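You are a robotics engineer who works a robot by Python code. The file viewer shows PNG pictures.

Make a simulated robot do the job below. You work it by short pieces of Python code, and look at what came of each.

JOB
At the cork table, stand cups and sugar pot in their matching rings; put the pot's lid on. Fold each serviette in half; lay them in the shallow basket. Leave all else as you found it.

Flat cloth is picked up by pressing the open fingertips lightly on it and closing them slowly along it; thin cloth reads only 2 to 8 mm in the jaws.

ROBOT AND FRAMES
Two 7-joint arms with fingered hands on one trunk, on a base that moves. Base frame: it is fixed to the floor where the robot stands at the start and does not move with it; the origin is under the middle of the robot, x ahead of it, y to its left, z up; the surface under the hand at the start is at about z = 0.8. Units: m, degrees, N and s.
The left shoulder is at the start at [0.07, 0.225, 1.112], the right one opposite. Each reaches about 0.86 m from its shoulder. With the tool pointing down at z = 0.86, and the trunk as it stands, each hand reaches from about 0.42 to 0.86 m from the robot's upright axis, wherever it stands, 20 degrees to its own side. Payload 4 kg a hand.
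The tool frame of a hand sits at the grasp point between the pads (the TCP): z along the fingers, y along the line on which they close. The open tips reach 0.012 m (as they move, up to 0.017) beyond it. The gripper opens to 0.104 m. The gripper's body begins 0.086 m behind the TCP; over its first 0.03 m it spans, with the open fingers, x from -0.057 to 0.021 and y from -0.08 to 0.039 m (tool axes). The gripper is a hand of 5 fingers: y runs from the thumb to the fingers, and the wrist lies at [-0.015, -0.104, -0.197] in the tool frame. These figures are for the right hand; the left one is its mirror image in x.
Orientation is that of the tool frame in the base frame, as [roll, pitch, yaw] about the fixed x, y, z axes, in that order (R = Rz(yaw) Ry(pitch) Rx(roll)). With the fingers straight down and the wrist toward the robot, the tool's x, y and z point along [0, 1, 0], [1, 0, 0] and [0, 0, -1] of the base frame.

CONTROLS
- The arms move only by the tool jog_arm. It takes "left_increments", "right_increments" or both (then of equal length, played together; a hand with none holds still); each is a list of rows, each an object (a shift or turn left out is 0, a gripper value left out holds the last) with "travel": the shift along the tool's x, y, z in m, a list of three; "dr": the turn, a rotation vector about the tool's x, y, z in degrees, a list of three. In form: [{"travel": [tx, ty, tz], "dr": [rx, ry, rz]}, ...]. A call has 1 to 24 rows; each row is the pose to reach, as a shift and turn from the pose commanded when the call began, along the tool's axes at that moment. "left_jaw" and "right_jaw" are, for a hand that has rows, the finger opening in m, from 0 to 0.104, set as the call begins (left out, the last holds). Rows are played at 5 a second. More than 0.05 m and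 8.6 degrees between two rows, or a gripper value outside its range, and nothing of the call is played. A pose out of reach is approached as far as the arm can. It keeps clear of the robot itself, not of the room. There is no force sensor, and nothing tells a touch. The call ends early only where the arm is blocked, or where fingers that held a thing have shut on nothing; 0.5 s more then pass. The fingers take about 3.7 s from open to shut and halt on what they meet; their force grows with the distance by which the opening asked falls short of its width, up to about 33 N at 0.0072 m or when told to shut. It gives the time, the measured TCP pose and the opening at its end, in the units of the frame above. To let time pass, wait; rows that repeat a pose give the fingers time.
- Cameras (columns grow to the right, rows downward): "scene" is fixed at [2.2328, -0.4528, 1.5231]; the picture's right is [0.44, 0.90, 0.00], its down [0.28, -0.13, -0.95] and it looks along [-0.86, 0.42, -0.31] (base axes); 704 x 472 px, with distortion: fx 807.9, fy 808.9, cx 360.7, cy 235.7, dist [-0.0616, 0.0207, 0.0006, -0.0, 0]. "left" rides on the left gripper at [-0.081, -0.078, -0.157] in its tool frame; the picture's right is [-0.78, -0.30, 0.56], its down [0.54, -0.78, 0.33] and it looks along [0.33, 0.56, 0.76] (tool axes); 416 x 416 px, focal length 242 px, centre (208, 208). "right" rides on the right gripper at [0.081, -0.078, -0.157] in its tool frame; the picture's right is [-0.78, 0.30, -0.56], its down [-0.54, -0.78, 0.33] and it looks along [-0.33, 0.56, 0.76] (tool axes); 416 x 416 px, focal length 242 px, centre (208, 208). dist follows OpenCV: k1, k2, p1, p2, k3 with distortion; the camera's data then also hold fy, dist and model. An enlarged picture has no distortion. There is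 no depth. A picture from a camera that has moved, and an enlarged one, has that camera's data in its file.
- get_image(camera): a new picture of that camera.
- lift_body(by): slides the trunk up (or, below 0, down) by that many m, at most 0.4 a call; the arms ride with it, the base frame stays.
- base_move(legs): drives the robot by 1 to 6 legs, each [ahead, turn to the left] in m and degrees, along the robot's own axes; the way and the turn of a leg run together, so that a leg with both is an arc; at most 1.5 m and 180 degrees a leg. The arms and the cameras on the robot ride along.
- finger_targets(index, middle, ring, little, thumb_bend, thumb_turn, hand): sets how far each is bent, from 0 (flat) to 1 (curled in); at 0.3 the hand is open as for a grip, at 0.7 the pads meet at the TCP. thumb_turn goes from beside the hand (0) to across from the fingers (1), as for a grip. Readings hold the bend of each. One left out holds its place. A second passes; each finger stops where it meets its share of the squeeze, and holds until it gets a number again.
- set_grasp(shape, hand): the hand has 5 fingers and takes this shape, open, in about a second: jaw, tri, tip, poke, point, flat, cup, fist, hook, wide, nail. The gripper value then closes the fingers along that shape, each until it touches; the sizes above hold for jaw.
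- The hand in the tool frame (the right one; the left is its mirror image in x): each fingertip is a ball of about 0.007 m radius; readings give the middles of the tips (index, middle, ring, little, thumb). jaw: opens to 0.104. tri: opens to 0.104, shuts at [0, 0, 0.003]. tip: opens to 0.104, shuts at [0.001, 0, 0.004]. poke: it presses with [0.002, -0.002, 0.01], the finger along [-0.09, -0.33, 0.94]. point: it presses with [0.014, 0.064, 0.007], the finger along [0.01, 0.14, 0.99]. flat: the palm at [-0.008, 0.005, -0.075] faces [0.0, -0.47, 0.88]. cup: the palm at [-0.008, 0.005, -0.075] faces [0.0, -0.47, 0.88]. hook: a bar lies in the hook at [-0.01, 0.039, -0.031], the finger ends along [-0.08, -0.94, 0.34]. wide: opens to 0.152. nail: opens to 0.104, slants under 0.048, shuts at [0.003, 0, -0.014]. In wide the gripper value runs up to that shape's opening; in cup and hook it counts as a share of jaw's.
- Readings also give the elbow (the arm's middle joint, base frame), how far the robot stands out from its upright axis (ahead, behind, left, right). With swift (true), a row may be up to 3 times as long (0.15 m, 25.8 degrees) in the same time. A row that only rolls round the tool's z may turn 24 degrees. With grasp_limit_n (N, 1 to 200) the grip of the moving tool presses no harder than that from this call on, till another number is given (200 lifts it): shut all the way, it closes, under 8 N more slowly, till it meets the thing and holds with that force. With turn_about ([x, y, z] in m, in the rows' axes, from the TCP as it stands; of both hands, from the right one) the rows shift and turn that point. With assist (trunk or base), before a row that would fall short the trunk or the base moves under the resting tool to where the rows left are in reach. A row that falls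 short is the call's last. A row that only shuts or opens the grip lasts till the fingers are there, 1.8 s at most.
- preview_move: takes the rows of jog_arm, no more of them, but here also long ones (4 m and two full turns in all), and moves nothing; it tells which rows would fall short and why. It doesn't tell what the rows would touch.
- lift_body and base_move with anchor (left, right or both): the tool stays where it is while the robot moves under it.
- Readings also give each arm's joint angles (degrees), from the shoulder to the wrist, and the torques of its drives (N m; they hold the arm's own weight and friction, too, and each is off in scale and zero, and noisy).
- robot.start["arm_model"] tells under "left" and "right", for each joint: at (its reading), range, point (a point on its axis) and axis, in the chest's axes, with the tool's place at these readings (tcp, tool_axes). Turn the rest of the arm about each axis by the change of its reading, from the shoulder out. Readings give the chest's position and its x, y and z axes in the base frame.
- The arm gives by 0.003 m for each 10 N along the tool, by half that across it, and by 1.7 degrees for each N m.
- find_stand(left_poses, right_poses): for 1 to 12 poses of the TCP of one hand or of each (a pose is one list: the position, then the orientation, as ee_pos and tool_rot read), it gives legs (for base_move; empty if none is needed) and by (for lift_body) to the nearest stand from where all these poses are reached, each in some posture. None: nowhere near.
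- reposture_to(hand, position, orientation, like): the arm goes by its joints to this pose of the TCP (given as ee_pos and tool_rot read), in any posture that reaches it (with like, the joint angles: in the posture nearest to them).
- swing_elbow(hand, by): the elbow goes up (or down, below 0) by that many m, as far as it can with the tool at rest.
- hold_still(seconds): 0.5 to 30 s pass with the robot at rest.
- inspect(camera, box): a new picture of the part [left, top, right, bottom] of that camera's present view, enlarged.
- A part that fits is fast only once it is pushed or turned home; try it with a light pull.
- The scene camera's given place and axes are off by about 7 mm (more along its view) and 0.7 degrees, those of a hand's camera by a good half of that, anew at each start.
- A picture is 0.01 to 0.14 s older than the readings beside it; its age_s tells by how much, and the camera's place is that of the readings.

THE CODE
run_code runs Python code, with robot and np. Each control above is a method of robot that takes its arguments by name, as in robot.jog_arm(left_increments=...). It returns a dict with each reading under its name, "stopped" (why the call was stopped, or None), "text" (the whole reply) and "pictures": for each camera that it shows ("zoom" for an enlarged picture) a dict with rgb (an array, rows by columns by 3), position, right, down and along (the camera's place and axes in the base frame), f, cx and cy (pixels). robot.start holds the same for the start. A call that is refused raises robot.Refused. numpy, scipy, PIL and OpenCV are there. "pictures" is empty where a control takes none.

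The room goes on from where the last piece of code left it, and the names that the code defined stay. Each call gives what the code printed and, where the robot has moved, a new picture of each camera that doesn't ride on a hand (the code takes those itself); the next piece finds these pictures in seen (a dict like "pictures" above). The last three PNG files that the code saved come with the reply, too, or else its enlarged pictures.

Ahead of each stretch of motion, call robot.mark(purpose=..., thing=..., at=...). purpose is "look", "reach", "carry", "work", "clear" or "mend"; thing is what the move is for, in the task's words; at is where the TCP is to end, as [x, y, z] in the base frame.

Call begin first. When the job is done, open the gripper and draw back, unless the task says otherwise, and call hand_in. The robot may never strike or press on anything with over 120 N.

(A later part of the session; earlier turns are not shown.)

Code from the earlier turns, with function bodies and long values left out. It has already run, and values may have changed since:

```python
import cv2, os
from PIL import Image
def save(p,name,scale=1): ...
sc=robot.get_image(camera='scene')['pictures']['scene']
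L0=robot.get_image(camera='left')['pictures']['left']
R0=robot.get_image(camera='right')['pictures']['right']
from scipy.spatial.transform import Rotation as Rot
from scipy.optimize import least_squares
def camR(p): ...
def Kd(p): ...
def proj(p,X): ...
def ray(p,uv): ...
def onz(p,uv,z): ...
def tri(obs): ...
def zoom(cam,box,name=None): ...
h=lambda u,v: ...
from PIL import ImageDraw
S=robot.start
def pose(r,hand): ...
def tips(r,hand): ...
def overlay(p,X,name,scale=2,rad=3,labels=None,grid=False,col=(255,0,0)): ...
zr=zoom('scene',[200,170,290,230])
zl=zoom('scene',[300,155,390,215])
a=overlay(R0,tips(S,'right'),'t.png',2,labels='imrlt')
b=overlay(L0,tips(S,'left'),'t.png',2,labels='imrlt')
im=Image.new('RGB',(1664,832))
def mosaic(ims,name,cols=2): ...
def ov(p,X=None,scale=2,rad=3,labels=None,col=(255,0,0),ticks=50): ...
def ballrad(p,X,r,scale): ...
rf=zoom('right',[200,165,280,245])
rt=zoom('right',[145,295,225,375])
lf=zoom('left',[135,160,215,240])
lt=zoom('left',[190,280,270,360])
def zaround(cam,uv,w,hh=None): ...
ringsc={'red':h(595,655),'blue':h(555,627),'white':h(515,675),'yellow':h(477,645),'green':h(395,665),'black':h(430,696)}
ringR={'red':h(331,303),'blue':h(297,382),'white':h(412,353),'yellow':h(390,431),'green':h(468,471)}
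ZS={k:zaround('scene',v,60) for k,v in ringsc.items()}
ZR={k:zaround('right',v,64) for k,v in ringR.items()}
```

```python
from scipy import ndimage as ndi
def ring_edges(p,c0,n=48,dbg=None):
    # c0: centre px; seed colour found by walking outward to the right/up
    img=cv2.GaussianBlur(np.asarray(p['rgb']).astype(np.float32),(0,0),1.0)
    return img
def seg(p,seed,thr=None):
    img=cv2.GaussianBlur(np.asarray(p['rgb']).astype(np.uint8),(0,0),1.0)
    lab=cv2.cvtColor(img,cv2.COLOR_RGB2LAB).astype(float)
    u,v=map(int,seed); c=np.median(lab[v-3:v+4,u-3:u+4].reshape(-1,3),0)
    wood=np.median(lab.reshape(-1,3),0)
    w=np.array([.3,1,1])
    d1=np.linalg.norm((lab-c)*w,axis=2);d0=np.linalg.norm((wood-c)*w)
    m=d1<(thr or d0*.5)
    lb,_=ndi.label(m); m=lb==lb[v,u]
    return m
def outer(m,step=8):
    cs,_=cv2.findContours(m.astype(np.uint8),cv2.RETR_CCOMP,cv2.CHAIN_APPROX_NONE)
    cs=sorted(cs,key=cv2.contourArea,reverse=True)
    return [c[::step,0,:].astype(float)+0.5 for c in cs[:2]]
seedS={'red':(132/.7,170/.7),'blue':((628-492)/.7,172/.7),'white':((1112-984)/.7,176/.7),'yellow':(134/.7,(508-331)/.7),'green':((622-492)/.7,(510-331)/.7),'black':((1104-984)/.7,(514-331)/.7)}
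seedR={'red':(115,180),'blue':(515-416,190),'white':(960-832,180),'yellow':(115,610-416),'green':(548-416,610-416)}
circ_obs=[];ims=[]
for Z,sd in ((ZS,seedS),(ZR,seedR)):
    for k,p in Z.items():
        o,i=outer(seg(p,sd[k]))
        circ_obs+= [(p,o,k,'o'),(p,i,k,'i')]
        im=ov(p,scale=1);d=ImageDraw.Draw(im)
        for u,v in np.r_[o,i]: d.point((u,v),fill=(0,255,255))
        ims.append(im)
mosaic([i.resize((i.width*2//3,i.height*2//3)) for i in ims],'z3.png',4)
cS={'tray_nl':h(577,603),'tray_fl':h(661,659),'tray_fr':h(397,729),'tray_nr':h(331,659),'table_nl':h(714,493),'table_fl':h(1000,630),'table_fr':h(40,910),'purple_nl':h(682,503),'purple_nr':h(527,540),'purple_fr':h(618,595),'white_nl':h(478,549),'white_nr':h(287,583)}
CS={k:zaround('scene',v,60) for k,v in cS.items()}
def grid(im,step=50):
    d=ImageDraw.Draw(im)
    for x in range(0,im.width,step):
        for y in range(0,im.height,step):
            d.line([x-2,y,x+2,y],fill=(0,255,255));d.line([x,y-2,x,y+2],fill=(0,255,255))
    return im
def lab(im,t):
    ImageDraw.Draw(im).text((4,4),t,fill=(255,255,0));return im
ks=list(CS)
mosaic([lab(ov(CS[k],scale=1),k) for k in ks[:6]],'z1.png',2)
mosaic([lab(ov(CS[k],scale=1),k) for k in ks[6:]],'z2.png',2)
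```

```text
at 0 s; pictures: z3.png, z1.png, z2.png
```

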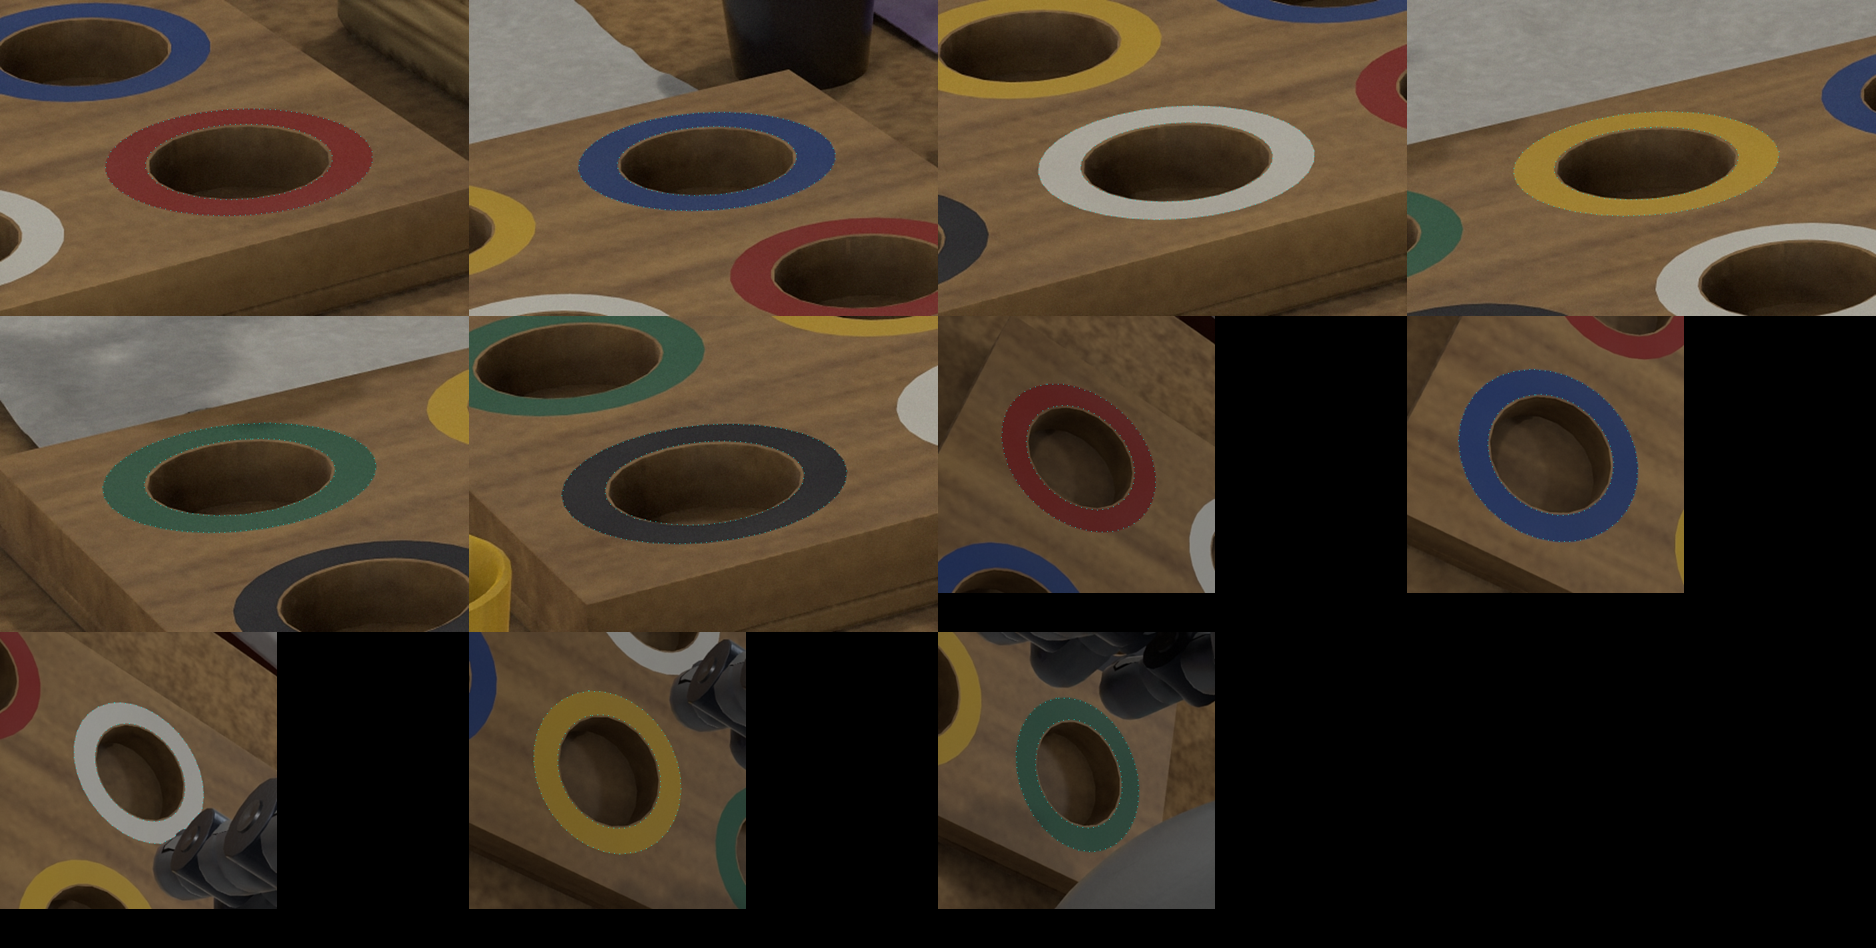

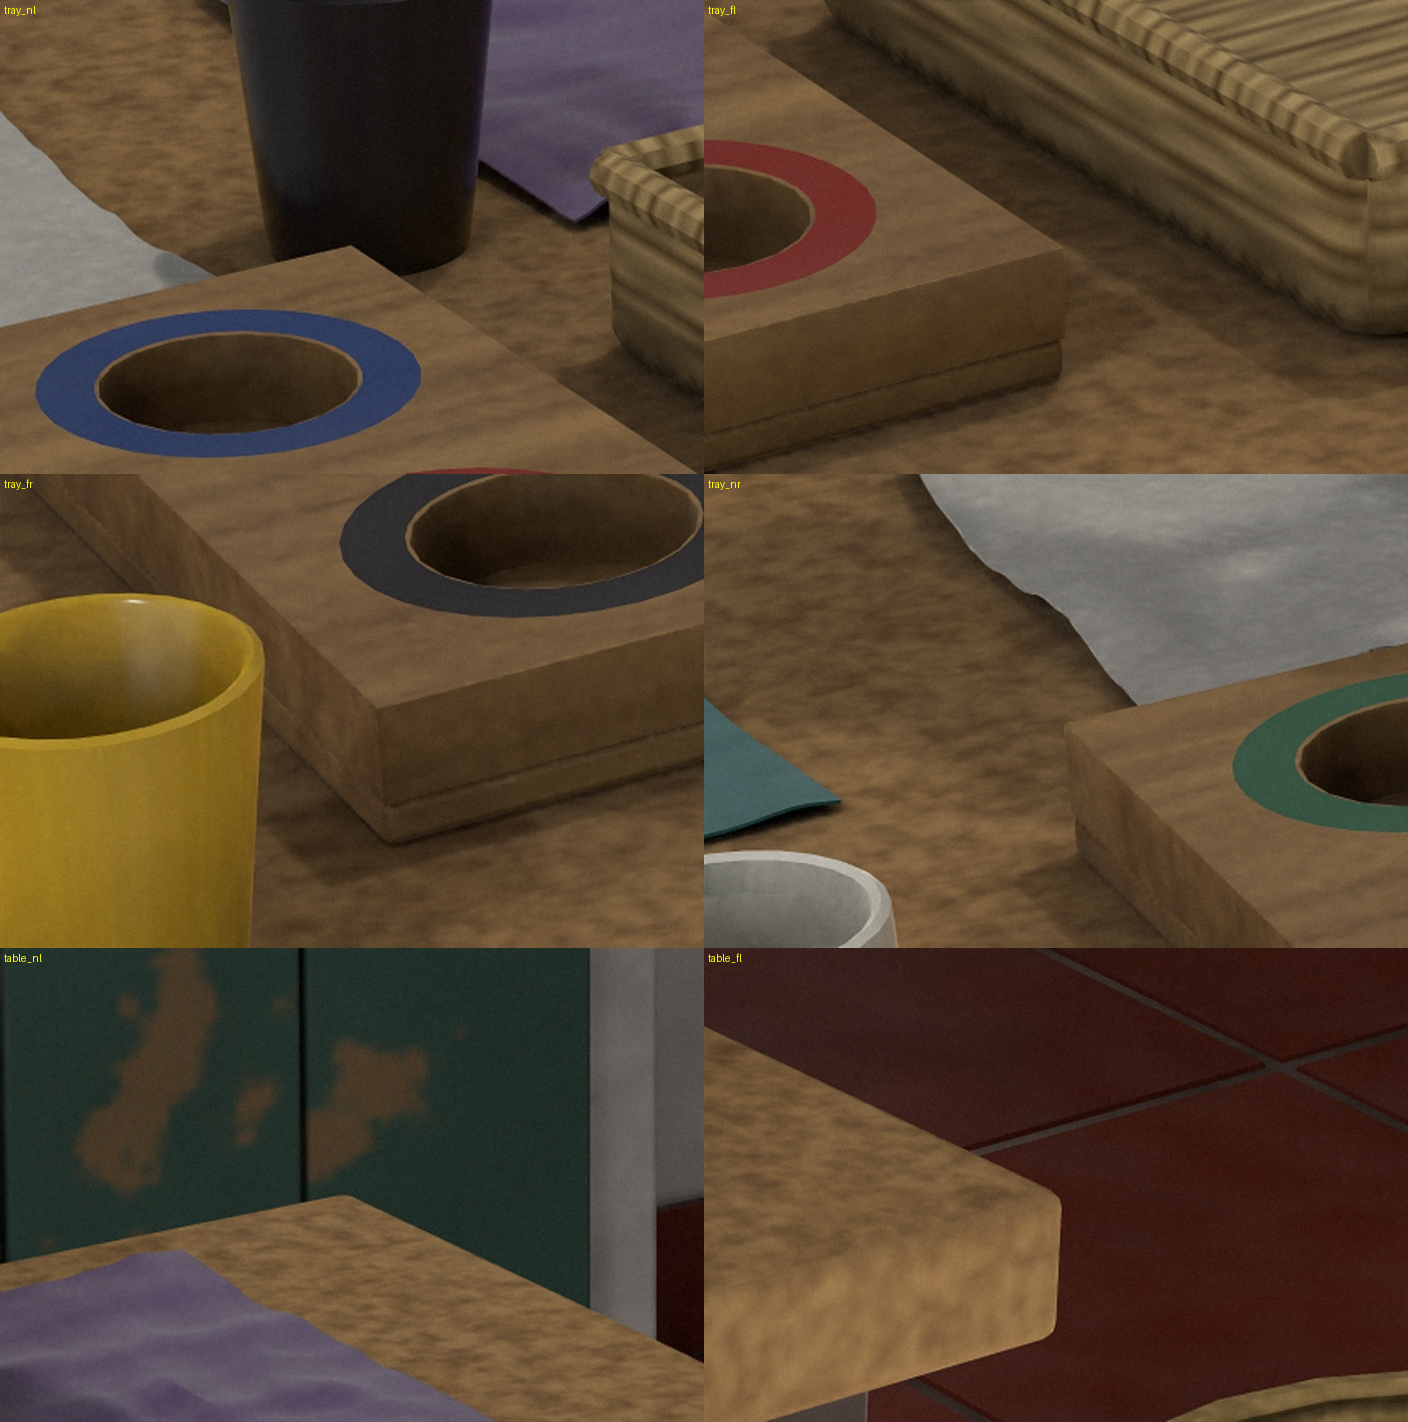

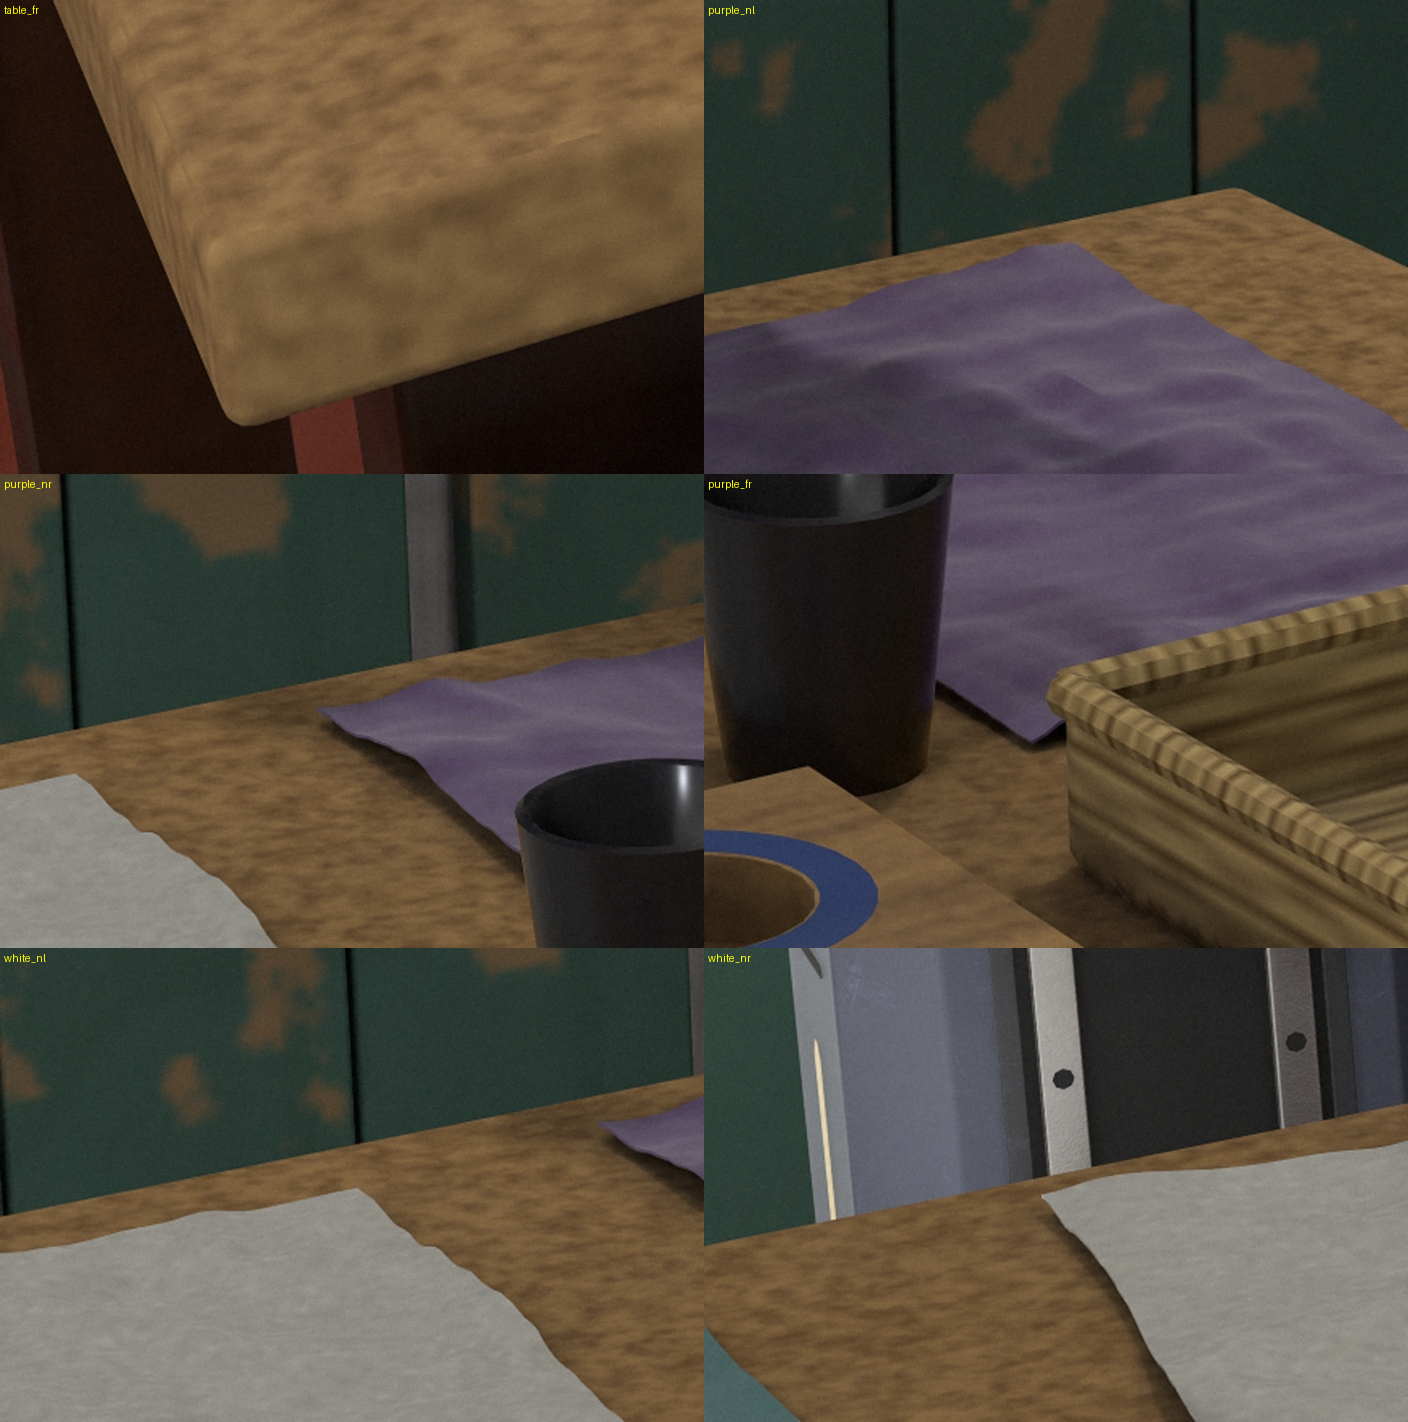

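```python
cL={'tray_fl':h(545,25),'tray_nl':h(665,75),'purple_fr':h(632,194),'purple_nl':h(540,675),'table_nl':h(484,768),'basket_fr':h(490,47),'basket_fl':h(286,263),'blackcup':h(681,130)}
CL={k:zaround('left',v,70) for k,v in cL.items()}
cR={'tray_nl':h(215,400),'purple_fr':h(80,411),'white_fl':h(194,450),'basket_fr':h(262,180),'basket_nr':h(165,342),'blackcup':h(130,433),'tray_fl':h(295,240),'teal':h(680,760)}
CR={k:zaround('right',v,70) for k,v in cR.items()}
mosaic([lab(ov(p,scale=1),k) for k,p in CL.items()],'z1.png',4)
mosaic([lab(ov(p,scale=1),k) for k,p in CR.items()],'z2.png',4)
cupS={'red':h(45,742),'blue':h(145,733),'green':h(188,687),'white':h(273,719),'yellow':h(351,749),'black':h(577,575),'lid':h(158,804),'basket_fl':h(935,590)}
CU={k:zaround('scene',v,75) for k,v in cupS.items()}
mosaic([lab(ov(p,scale=1),k) for k,p in CU.items()],'z3.png',2)
```

```text
at 0 s; pictures: z1.png, z2.png, z3.png
```

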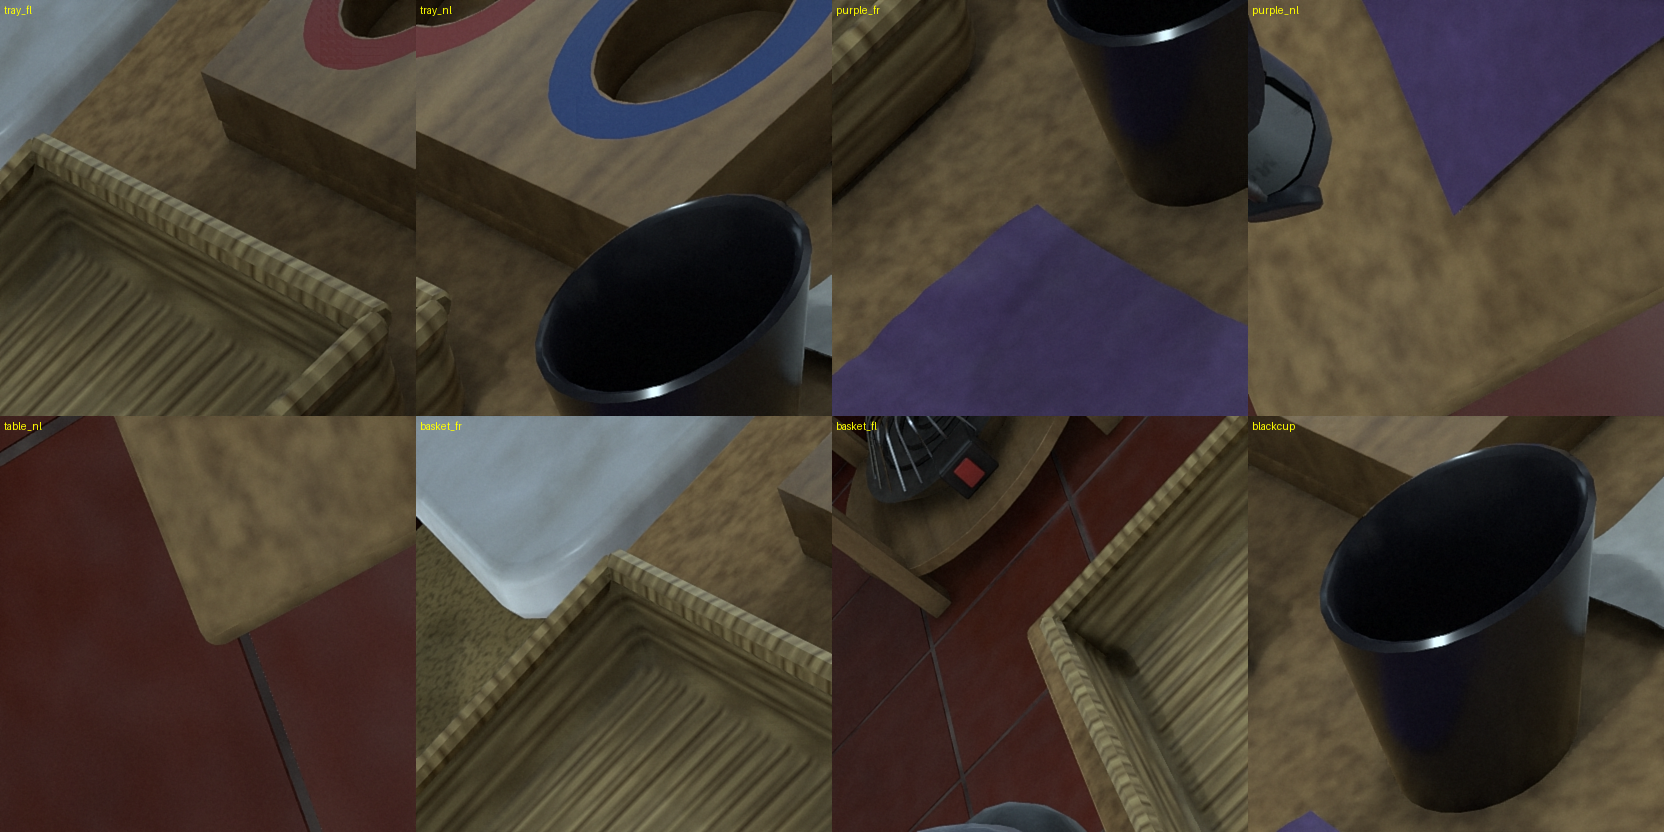

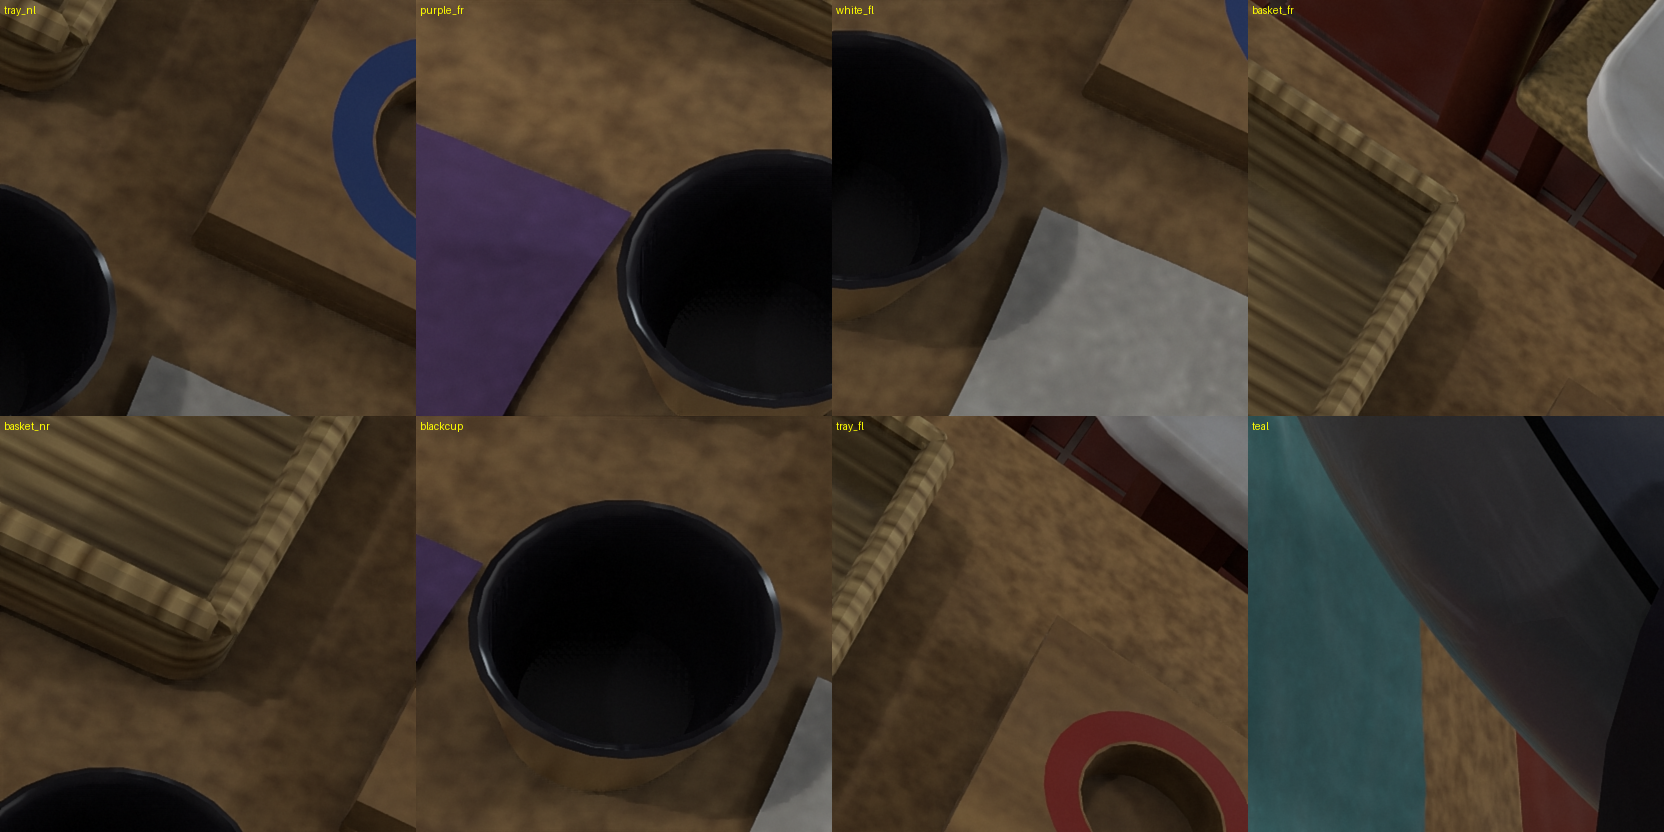

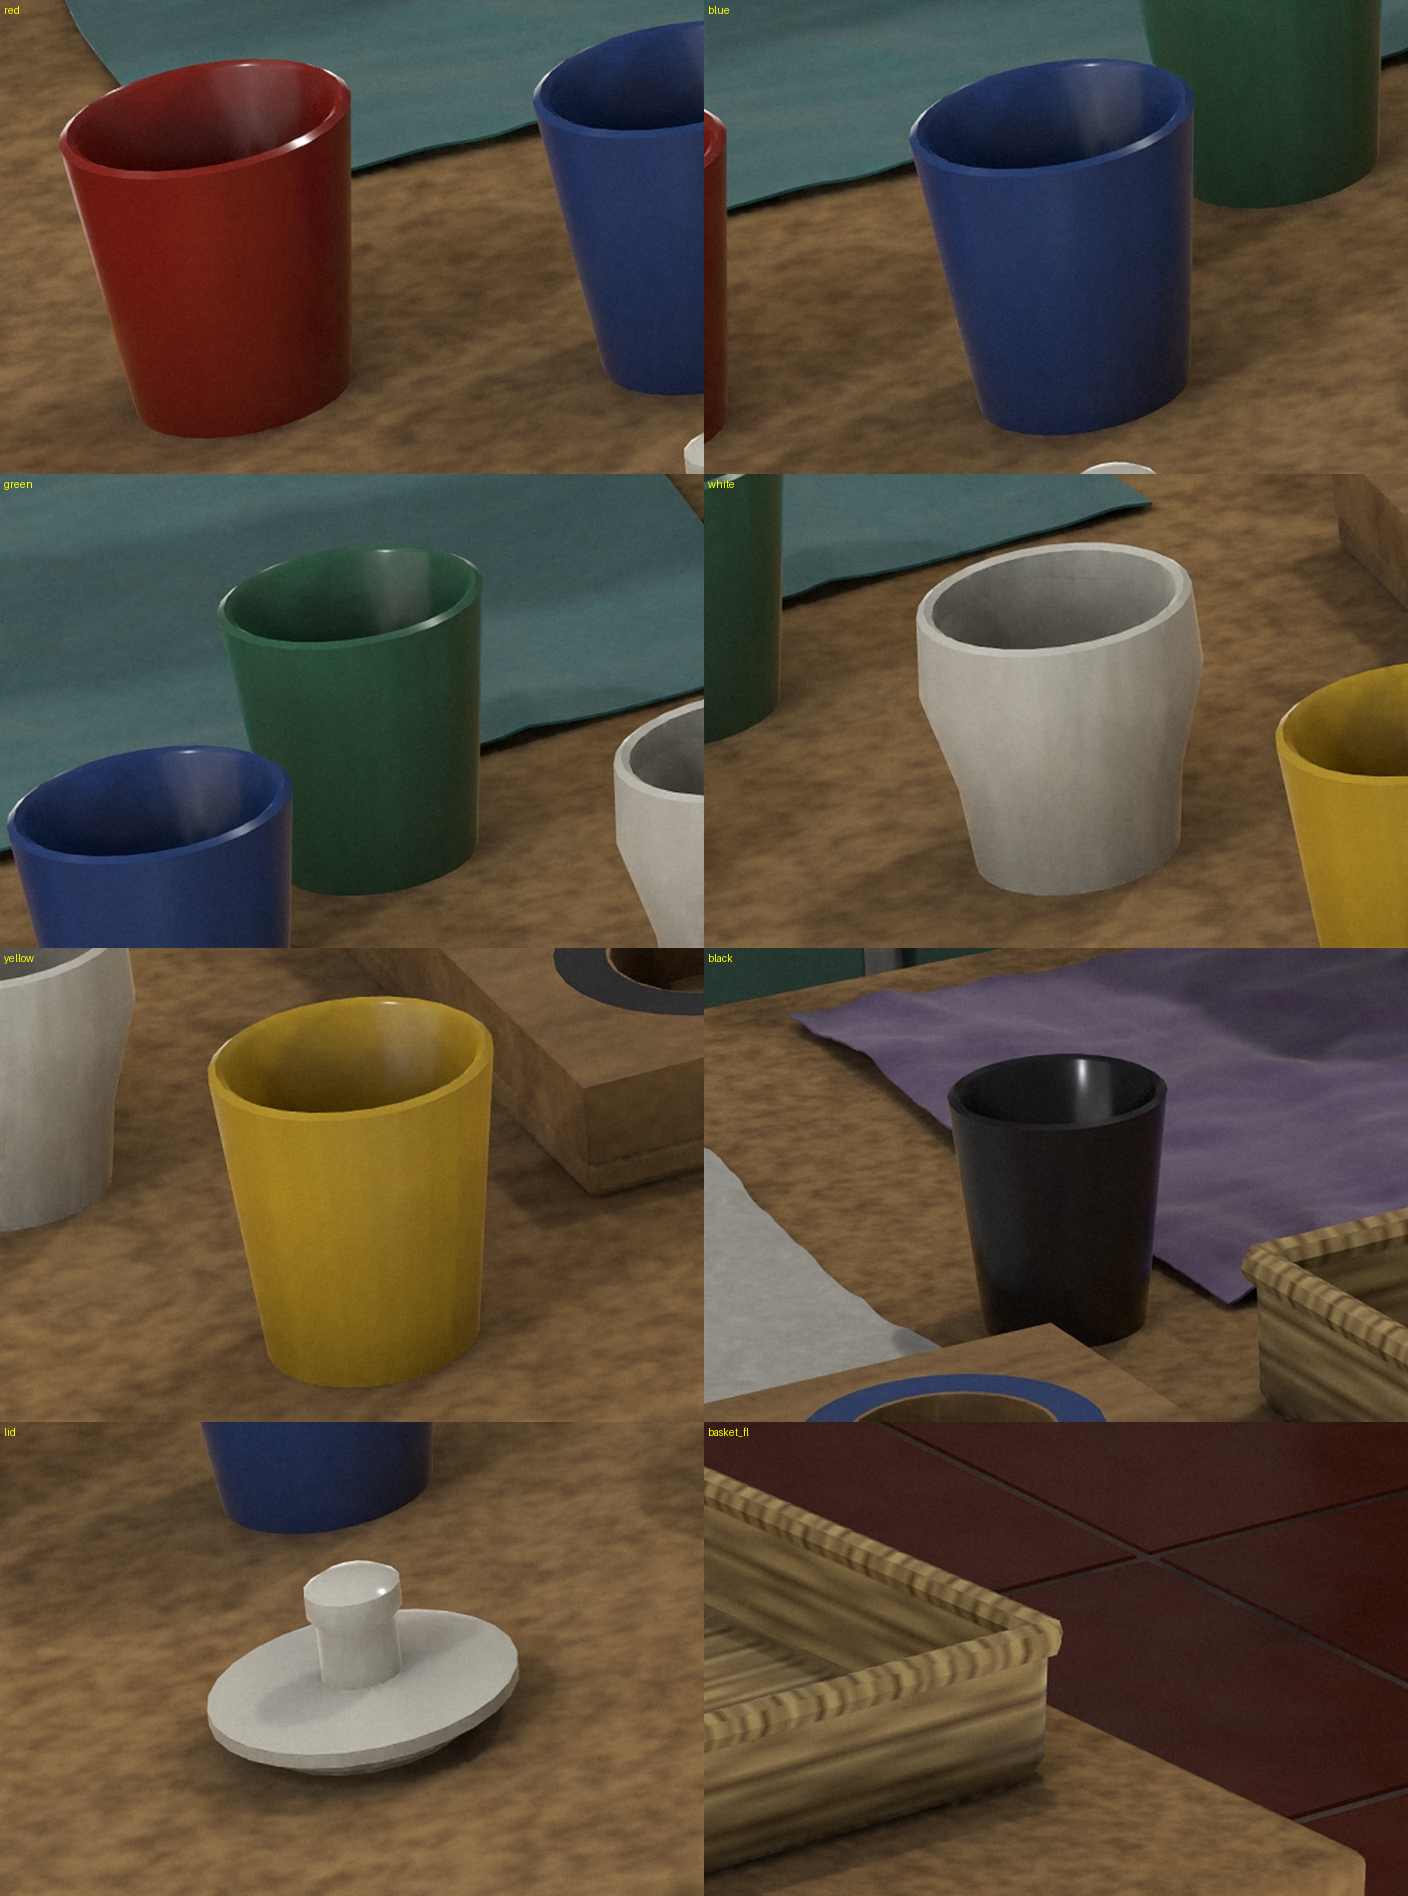

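```python
CORR={c:np.zeros(6) for c in ('scene','left','right')}
def corr(p,C=None):
    c=(C or CORR)[p['cam']]
    R=camR(p); R2=Rot.from_rotvec(c[:3]).as_matrix()@R
    q=dict(p); q['right'],q['down'],q['along']=R2; q['position']=np.array(p['position'])+c[3:]@R
    return q
known=[] # (pic,uv,X,sigma m)
tr,tl=tips(S,'right'),tips(S,'left')
for uv,i in (((550,572),0),((466,584),1),((382,580),2),((294,490),3)): known.append((zr,np.array(uv)/1.5,tr[i],.001))
for uv,i in (((505,602),0),((579,602),1),((644,573),2),((697,479),3),((314,480),4)): known.append((zl,np.array(uv)/1.5,tl[i],.001))
for uv,i in (((177,346),0),((320,451),1),((485,529),2)): known.append((rf,np.array(uv)/2,tr[i],.0007))
known.append((rt,np.array((277,515))/2,tr[4],.0007))
for uv,i in (((656,340),0),((521,441),1),((363,512),2),((97,560),3)): known.append((lf,np.array(uv)/2,tl[i],.0007))
known.append((lt,np.array((503,480))/2,tl[4],.0007))
pobs=[(CS['tray_nl'],(351,246),'tray_nl'),(CS['tray_fl'],(359,248),'tray_fl'),(CS['purple_fr'],(330,266),'purple_fr'),(CS['purple_nl'],(373,242),'purple_nl'),(CS['table_nl'],(346,245),'table_nl'),
(CL['tray_fl'],(201,72),'tray_fl'),(CL['purple_fr'],(205,204),'purple_fr'),(CL['purple_nl'],(206,215),'purple_nl'),(CL['table_nl'],(212,229),'table_nl'),
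(CR['tray_nl'],(207,212),'tray_nl'),(CR['purple_fr'],(216,213),'purple_fr'),(CR['tray_fl'],(225,202),'tray_fl')]
# left ring edges
p=CL['tray_nl'];m=seg(p,(150,100));cs=outer(m,6)[0];cs=cs[(cs[:,1]>4)&(cs[:,0]<410)]
leftblue=(p,cs)
ringk=list(ringsc)
def fastray(q,uv):
    uv=np.atleast_2d(np.array(uv,float))
    if 'dist' in q: return ray(q,uv)
    v=np.c_[(uv[:,0]-q['cx'])/q['f'],(uv[:,1]-q['cy'])/q['f'],np.ones(len(uv))]@np.array([q['right'],q['down'],q['along']])
    return v/np.linalg.norm(v,axis=1)[:,None]
def perp(q,uv,X):
    v=fastray(q,uv)[0];d=X-q['position'];e=d-v*(d@v);return np.array([e@q['right'],e@q['down']])
def planehit(q,uv,z):
    v=fastray(q,uv);return q['position']+v*((z-q['position'][2])/v[:,2])[:,None]
def BA(verbose=True):
    global CORR,RING,ZT,RO,RI,PT
    names=sorted(set(o[2] for o in pobs))
    X0={n:tri([(corr(o[0]),o[1]) for o in pobs if o[2]==n])[0] for n in names}
    r0=np.array([onz(corr(sc),ringsc[k],.80)[0,:2] for k in ringk]) if 'RING' not in globals() else np.array([RING[k] for k in ringk])
    x0=np.r_[CORR['scene'],CORR['left'],CORR['right'],.80,.038,.026,r0.ravel(),np.array([X0[n] for n in names]).ravel()]
    def unpack(x):
        C={'scene':x[:6],'left':x[6:12],'right':x[12:18]}
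        return C,x[18],x[19],x[20],dict(zip(ringk,x[21:33].reshape(6,2))),dict(zip(names,x[33:].reshape(-1,3)))
    def res(x,split=False):
        C,zt,ro,ri,ring,P=unpack(x);r=[];cache={}
        def cq(p):
            if id(p) not in cache: cache[id(p)]=corr(p,C)
            return cache[id(p)]
        r.append(np.r_[C['scene'][:3]/np.radians(.7),C['scene'][3:]/[.007,.007,.012],C['left'][:3]/np.radians(.4),C['left'][3:]/.004,C['right'][:3]/np.radians(.4),C['right'][3:]/.004])
        r.append(np.concatenate([perp(cq(p),uv,X)/s for p,uv,X,s in known]))
        r.append(np.concatenate([perp(cq(p),uv,P[n])/(.002 if n=='table_nl' else .0008) for p,uv,n in pobs]+[[(P[n][2]-zt)/.0005] for n in names if n.startswith('tray_')]))
        rr=[]
        for p,e,k,t in circ_obs:
            d=np.linalg.norm(planehit(cq(p),e,zt)[:,:2]-ring[k],axis=1)
            if t=='b': d=np.where(abs(d-ro)<abs(d-ri),d-ro,d-ri)
            else: d=d-(ro if t=='o' else ri)
            rr.append(d/.0005/np.sqrt(len(e)/4))
        r.append(np.concatenate(rr))
        return r if split else np.concatenate(r)
    s=least_squares(res,x0,loss='soft_l1',x_scale=.001)
    CORR,ZT,RO,RI,RING,PT=unpack(s.x)
    if verbose:
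        for c in CORR: print(c,np.degrees(CORR[c][:3]),CORR[c][3:])
        print('zt',ZT,RO,RI);print(RING);print(PT)
        r=res(s.x,True);print('known',r[1].round(1));print('pts',r[2].round(1));print('circ rms',np.sqrt((r[3]**2).sum()/len(circ_obs)/4))
        cov=np.linalg.inv(s.jac.T@s.jac);print('sd zt, rings',np.sqrt(np.diag(cov))[18:33])
    return s
s=BA(False)
circ_obs.append((leftblue[0],leftblue[1],'blue','b'))
s=BA()
```

```text
scene [-0.8787 -0.5159 -0.5644] [-0.      0.0039 -0.0064]
left [-0.3346 -0.3369  0.4448] [-0.0012  0.0044 -0.0043]
right [-0.0224  0.4197 -0.0655] [ 0.0042 -0.0035  0.0042]
zt 0.8253161430052891 0.0366164967632904 0.02577914862770876
{'red': array([0.7448, 0.1376]), 'blue': array([0.651 , 0.1275]), 'white': array([0.7549, 0.043 ]), 'yellow': array([0.6612, 0.0329]), 'green': array([ 0.6713, -0.0618]), 'black': array([ 0.765 , -0.0517])}
{'purple_fr': array([0.5491, 0.2425, 0.802 ]), 'purple_nl': array([0.261 , 0.4753, 0.8051]), 'table_nl': array([0.2257, 0.5359, 0.8   ]), 'tray_fl': array([0.7882, 0.1954, 0.8251]), 'tray_nl': array([0.5953, 0.175 , 0.8252])}
known [-0.2 -0.  -0.2  0.1 -0.3 -0.   0.7  0.3  0.8 -0.3 -0.6 -0.3 -0.1 -0.5  0.4  0.3  0.2 -0.1 -0.7  0.8  0.6 -0.5 -0.1  0.8  1.2 -1.7 -0.4  0.9  0.6
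 -0.4 -0.5  0.7  0.3 -0.2 -0.  -0.3]
pts [ 0.1 -0.4 -0.4 -0.5 -0.1  0.  -0.1  0.  -0.2  0.1 -0.3  0.6  0.4 -0.  -0.1  0.  -0.2  0.   0.2 -0.  -0.2 -0.4  0.4 -0.4 -0.4 -0.3]
circ rms 0.43026451200434135
sd zt, rings [0.0008 0.0001 0.0001 0.0014 0.0008 0.0011 0.0007 0.0015 0.0009 0.0012 0.0007 0.0013 0.0009 0.0016 0.0009]
at 0 s; pictures: none, as the robot has not moved
```

```python
ZTAB=0.800
off={'red':(0,0),'blue':(704,0),'green':(0,474),'white':(704,474),'yellow':(0,948),'black':(704,948),'lid':(0,1422)}
man={'red':([(60,143),(351,93),(240,59),(150,179)],[(138,415),(205,438),(351,385)]),
'blue':([(910,142),(1194,95),(1090,59),(1005,177)],[(980,412),(1050,435),(1189,380)]),
'green':([(218,611),(483,578),(385,545),(310,650)],[(350,895),(479,845),(300,887)]),
'white':([(917,612),(1192,583),(1090,542),(1015,657)],[(977,865),(1060,895),(1181,838)]),
'yellow':([(209,1072),(493,1048),(380,996),(320,1121)],[(267,1355),(355,1387),(479,1330)]),
'black':([(947,1097),(1167,1086),(1070,1053),(1050,1131)],[(1146,1320),(1100,1343),(985,1328)])}
CUP={}
for k,(top,bot) in man.items():
    q=corr(CU[k]);top=np.array(top)-off[k];bot=np.array(bot)-off[k]
    def res(x):
        a=np.linalg.norm(planehit(q,top,ZTAB+x[2])[:,:2]-x[:2],axis=1)-x[3]
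        b=np.linalg.norm(planehit(q,bot,ZTAB)[:,:2]-x[:2],axis=1)-x[4]
        return np.r_[a,b]
    c=planehit(q,bot.mean(0),ZTAB)[0,:2]
    s=least_squares(res,np.r_[c-[.01,0],.06,.028,.02]);CUP[k]=s.x
    print(k,s.x,abs(s.fun).max())
def circle(c,z,r,n=72):
    a=np.linspace(0,2*np.pi,n,endpoint=False);return np.c_[c[0]+r*np.cos(a),c[1]+r*np.sin(a),np.full(n,z)]
x=CUP['black'];X=np.r_[circle(x,ZTAB+x[2],x[3]),circle(x,ZTAB,x[4])]
mosaic([ov(corr(p),X,2,1) for p in (CL['blackcup'],CR['blackcup'])],'z1.png')
q=corr(CU['lid'])
lr=np.array([(208,1705),(518,1662),(420,1610),(310,1755)])-off['lid']
for z in (.805,.808,.811):
    P=planehit(q,lr,z)[:,:2];s=least_squares(lambda x:np.linalg.norm(P-x[:2],axis=1)-x[2],np.r_[P.mean(0),.03]);print(z,s.x,s.fun)
zlid=zaround('scene',cupS['lid'],50);save(zlid,'z2.png',1.5)
```

```text
red [ 0.7146 -0.4145  0.0623  0.0282  0.0212] 0.00040128502247317385
blue [ 0.7396 -0.3257  0.0622  0.0281  0.0212] 0.000310723962763642
green [ 0.6482 -0.2711  0.062   0.0282  0.0212] 0.0003632589486224566
white [ 0.7592 -0.2072  0.0583  0.0282  0.021 ] 0.00023991722661715828
yellow [ 0.8613 -0.1558  0.0623  0.0281  0.0212] 0.0004309053527773131
black [0.5339 0.2025 0.0617 0.0286 0.0213] 0.0005701243262116462
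0.805 [ 0.8398 -0.3321  0.0291] [ 0.  0. -0. -0.]
0.808 [ 0.8457 -0.3326  0.029 ] [ 0.  0. -0. -0.]
0.811 [ 0.8516 -0.3331  0.0289] [ 0.  0. -0. -0.]
at 0 s; pictures: z1.png, z2.png
```

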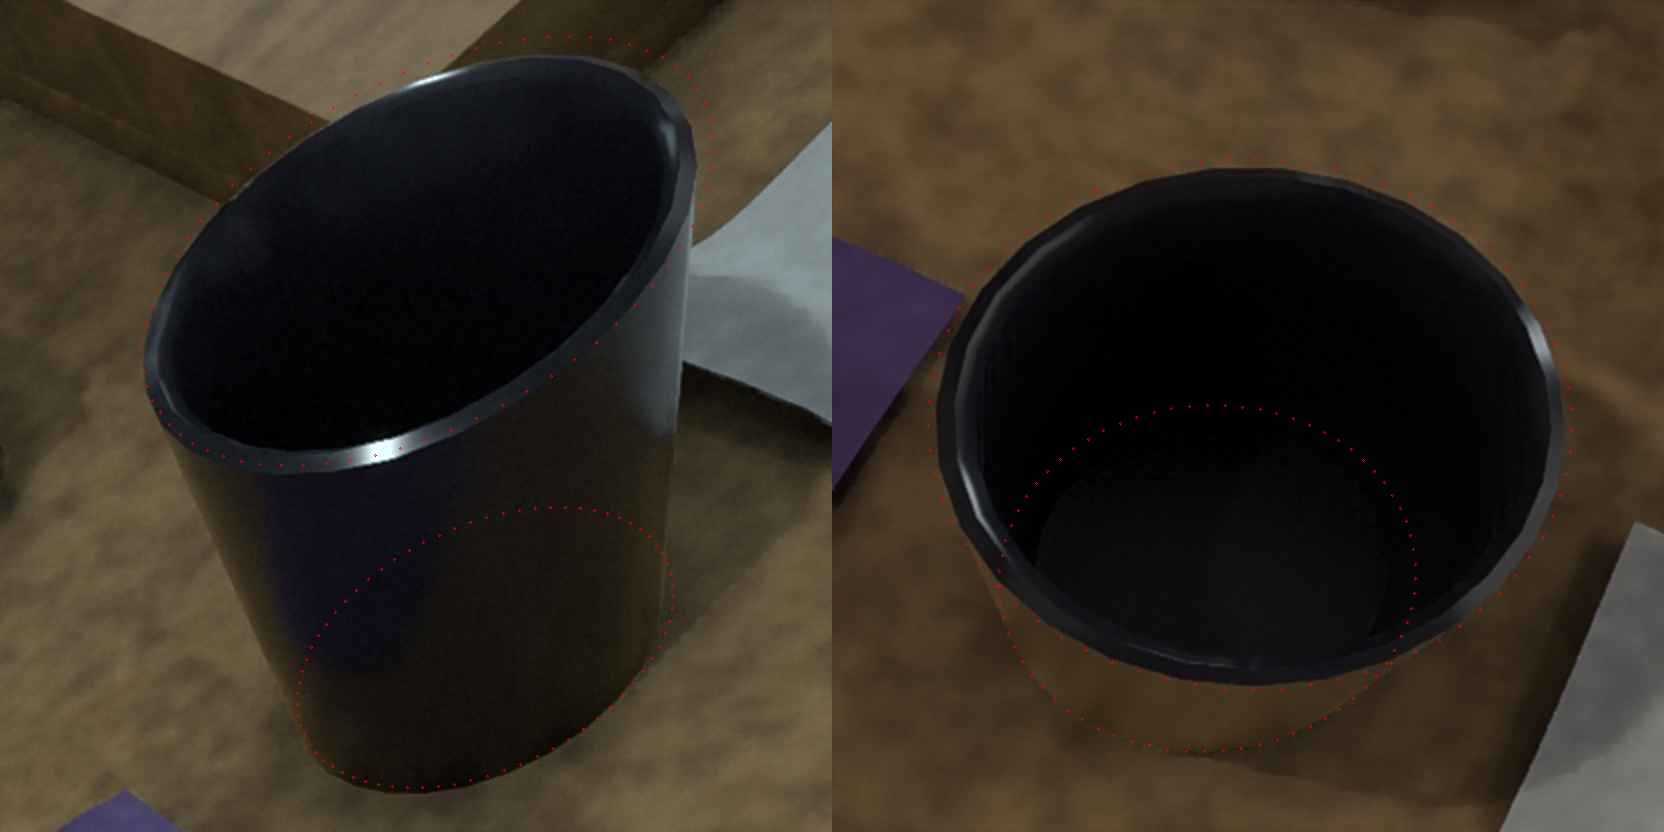

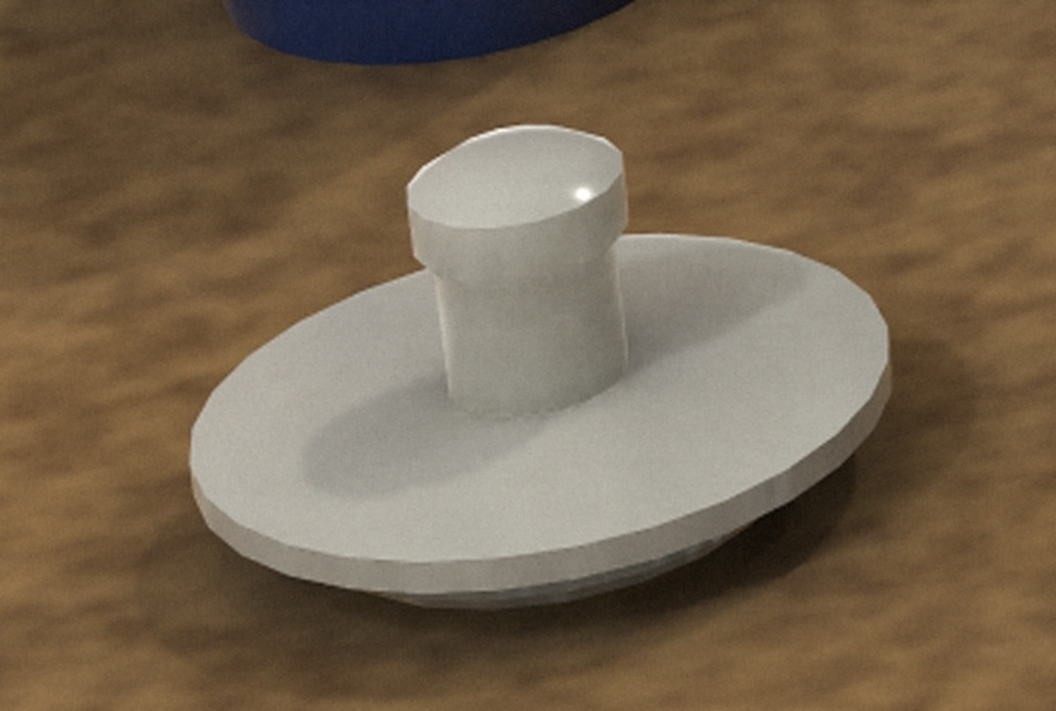

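```python
def hit(p,uv,z): return planehit(corr(p),uv,z)
print('table_fl',hit(CS['table_fl'],(357,252),.8),'table_fr',hit(CS['table_fr'],(205,255),.8))
print('table near edge',hit(CS['white_nr'],[(0,297),(703,156)],.8))
print('purple nr',hit(CS['purple_nr'],(319,236),.806),'fl',hit(L0,h(409,380),.803))
print('white nl',hit(CS['white_nl'],(358,240),.803),'nr',hit(CS['white_nr'],(338,247),.805),'fl',hit(CR['white_fl'],(211,207),.803))
print('teal fl',hit(CS['tray_nr'],(137,327),.804))
print('basket fr',tri([(corr(CL['basket_fr']),(196,140)),(corr(CR['basket_fr']),(205,203)),(corr(CS['tray_fl']),(664,150))]))
print('basket nr',tri([(corr(CL['tray_fl']),(380,308)),(corr(CR['basket_nr']),(218,208)),(corr(CS['purple_fr']),(358,208))]))
print('basket fl',tri([(corr(CL['basket_fl']),(213,200)),(corr(CU['basket_fl']),(348,210))]))
# top view mosaics
def ortho(p,x0,x1,y0,y1,z,res=.001):
    xs=np.arange(x1,x0,-res);ys=np.arange(y1,y0,-res)
    G=np.stack(np.meshgrid(xs,ys,indexing='ij'),-1).reshape(-1,2)
    q=corr(p);X=np.c_[G,np.full(len(G),z)]
    c=(X-q['position'])@camR(q).T
    if 'dist' in q: uv=proj(q,X)
    else: uv=np.c_[c[:,0]/c[:,2]*q['f']+q['cx'],c[:,1]/c[:,2]*q['f']+q['cy']]
    uv[c[:,2]<.01]=-100
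    uv=(uv-.5).astype(np.float32).reshape(len(xs),len(ys),2)
    im=Image.fromarray(cv2.remap(np.asarray(p['rgb']).astype(np.uint8),uv[...,0],uv[...,1],cv2.INTER_CUBIC))
    d=ImageDraw.Draw(im)
    for x in np.arange(np.ceil(x0*20)/20,x1,.05):
        d.text((2,(x1-x)/res-5),'%.2f'%x,fill=(255,255,0))
        for y in np.arange(np.ceil(y0*20)/20,y1,.05):
            u,v=(y1-y)/res,(x1-x)/res;d.line([u-2,v,u+2,v],fill=(0,255,255));d.line([u,v-2,u,v+2],fill=(0,255,255))
    for y in np.arange(np.ceil(y0*20)/20,y1,.05): d.text(((y1-y)/res-10,2),'%.2f'%y,fill=(255,255,0))
    return im
zz=zoom('scene',[0,200,510,472]);zz['cam']='scene'
ortho(zz,.2,1.0,-.6,.65,.802).save('z1.png')
mosaic([ortho(L0,.2,.9,-.05,.65,.802),ortho(R0,.2,.9,-.35,.4,.802)],'z2.png')
def rpy(R): return Rot.from_matrix(R).as_euler('xyz',degrees=True)
def RD(yaw=0,tilt=0,side=0):
    # fingers down; yaw about base z from 'wrist toward robot'; tilt>0: fingers point forward
    return Rot.from_euler('z',yaw,degrees=True).as_matrix()@Rot.from_euler('y',-tilt,degrees=True).as_matrix()@Rot.from_euler('x',side,degrees=True).as_matrix()@np.array([[0,1,0],[1,0,0],[0,0,-1.]])
P6=lambda p,R:[float(v) for v in np.r_[p,rpy(R)]]
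ps=[P6([.7146,-.4145,.85],RD(-10)),P6([.8613,-.1558,.85],RD(6)),P6([.85,-.333,.825],RD(-5)),P6([.7448,.1376,.86],RD(30)),P6([.533,.203,.85],RD(45))]
r=robot.find_stand(right_poses=ps);print(r['text'])
```

```text
table_fl [[0.8428 0.6006 0.8   ]] table_fr [[ 0.9558 -0.4496  0.8   ]]
table near edge [[ 0.3017 -0.1746  0.8   ]
 [ 0.2861 -0.0201  0.8   ]]
purple nr [[0.2954 0.2143 0.806 ]] fl [[0.5252 0.4845 0.803 ]]
white nl [[0.3022 0.1538 0.803 ]] nr [[ 0.3186 -0.1066  0.805 ]] fl [[0.5632 0.1666 0.803 ]]
teal fl [[ 0.5949 -0.1555  0.804 ]]
basket fr (array([0.804 , 0.2501, 0.8397]), array([0.0014, 0.0014, 0.0005]))
basket nr (array([0.6107, 0.2233, 0.8399]), array([0.0009, 0.0008, 0.0005]))
basket fl (array([0.7638, 0.5598, 0.8397]), array([0.0003, 0.0003]))
legs: [[0.225, 0.0]]
by: 0.0
at 0 s; pictures: scene, z1.png, z2.png
```

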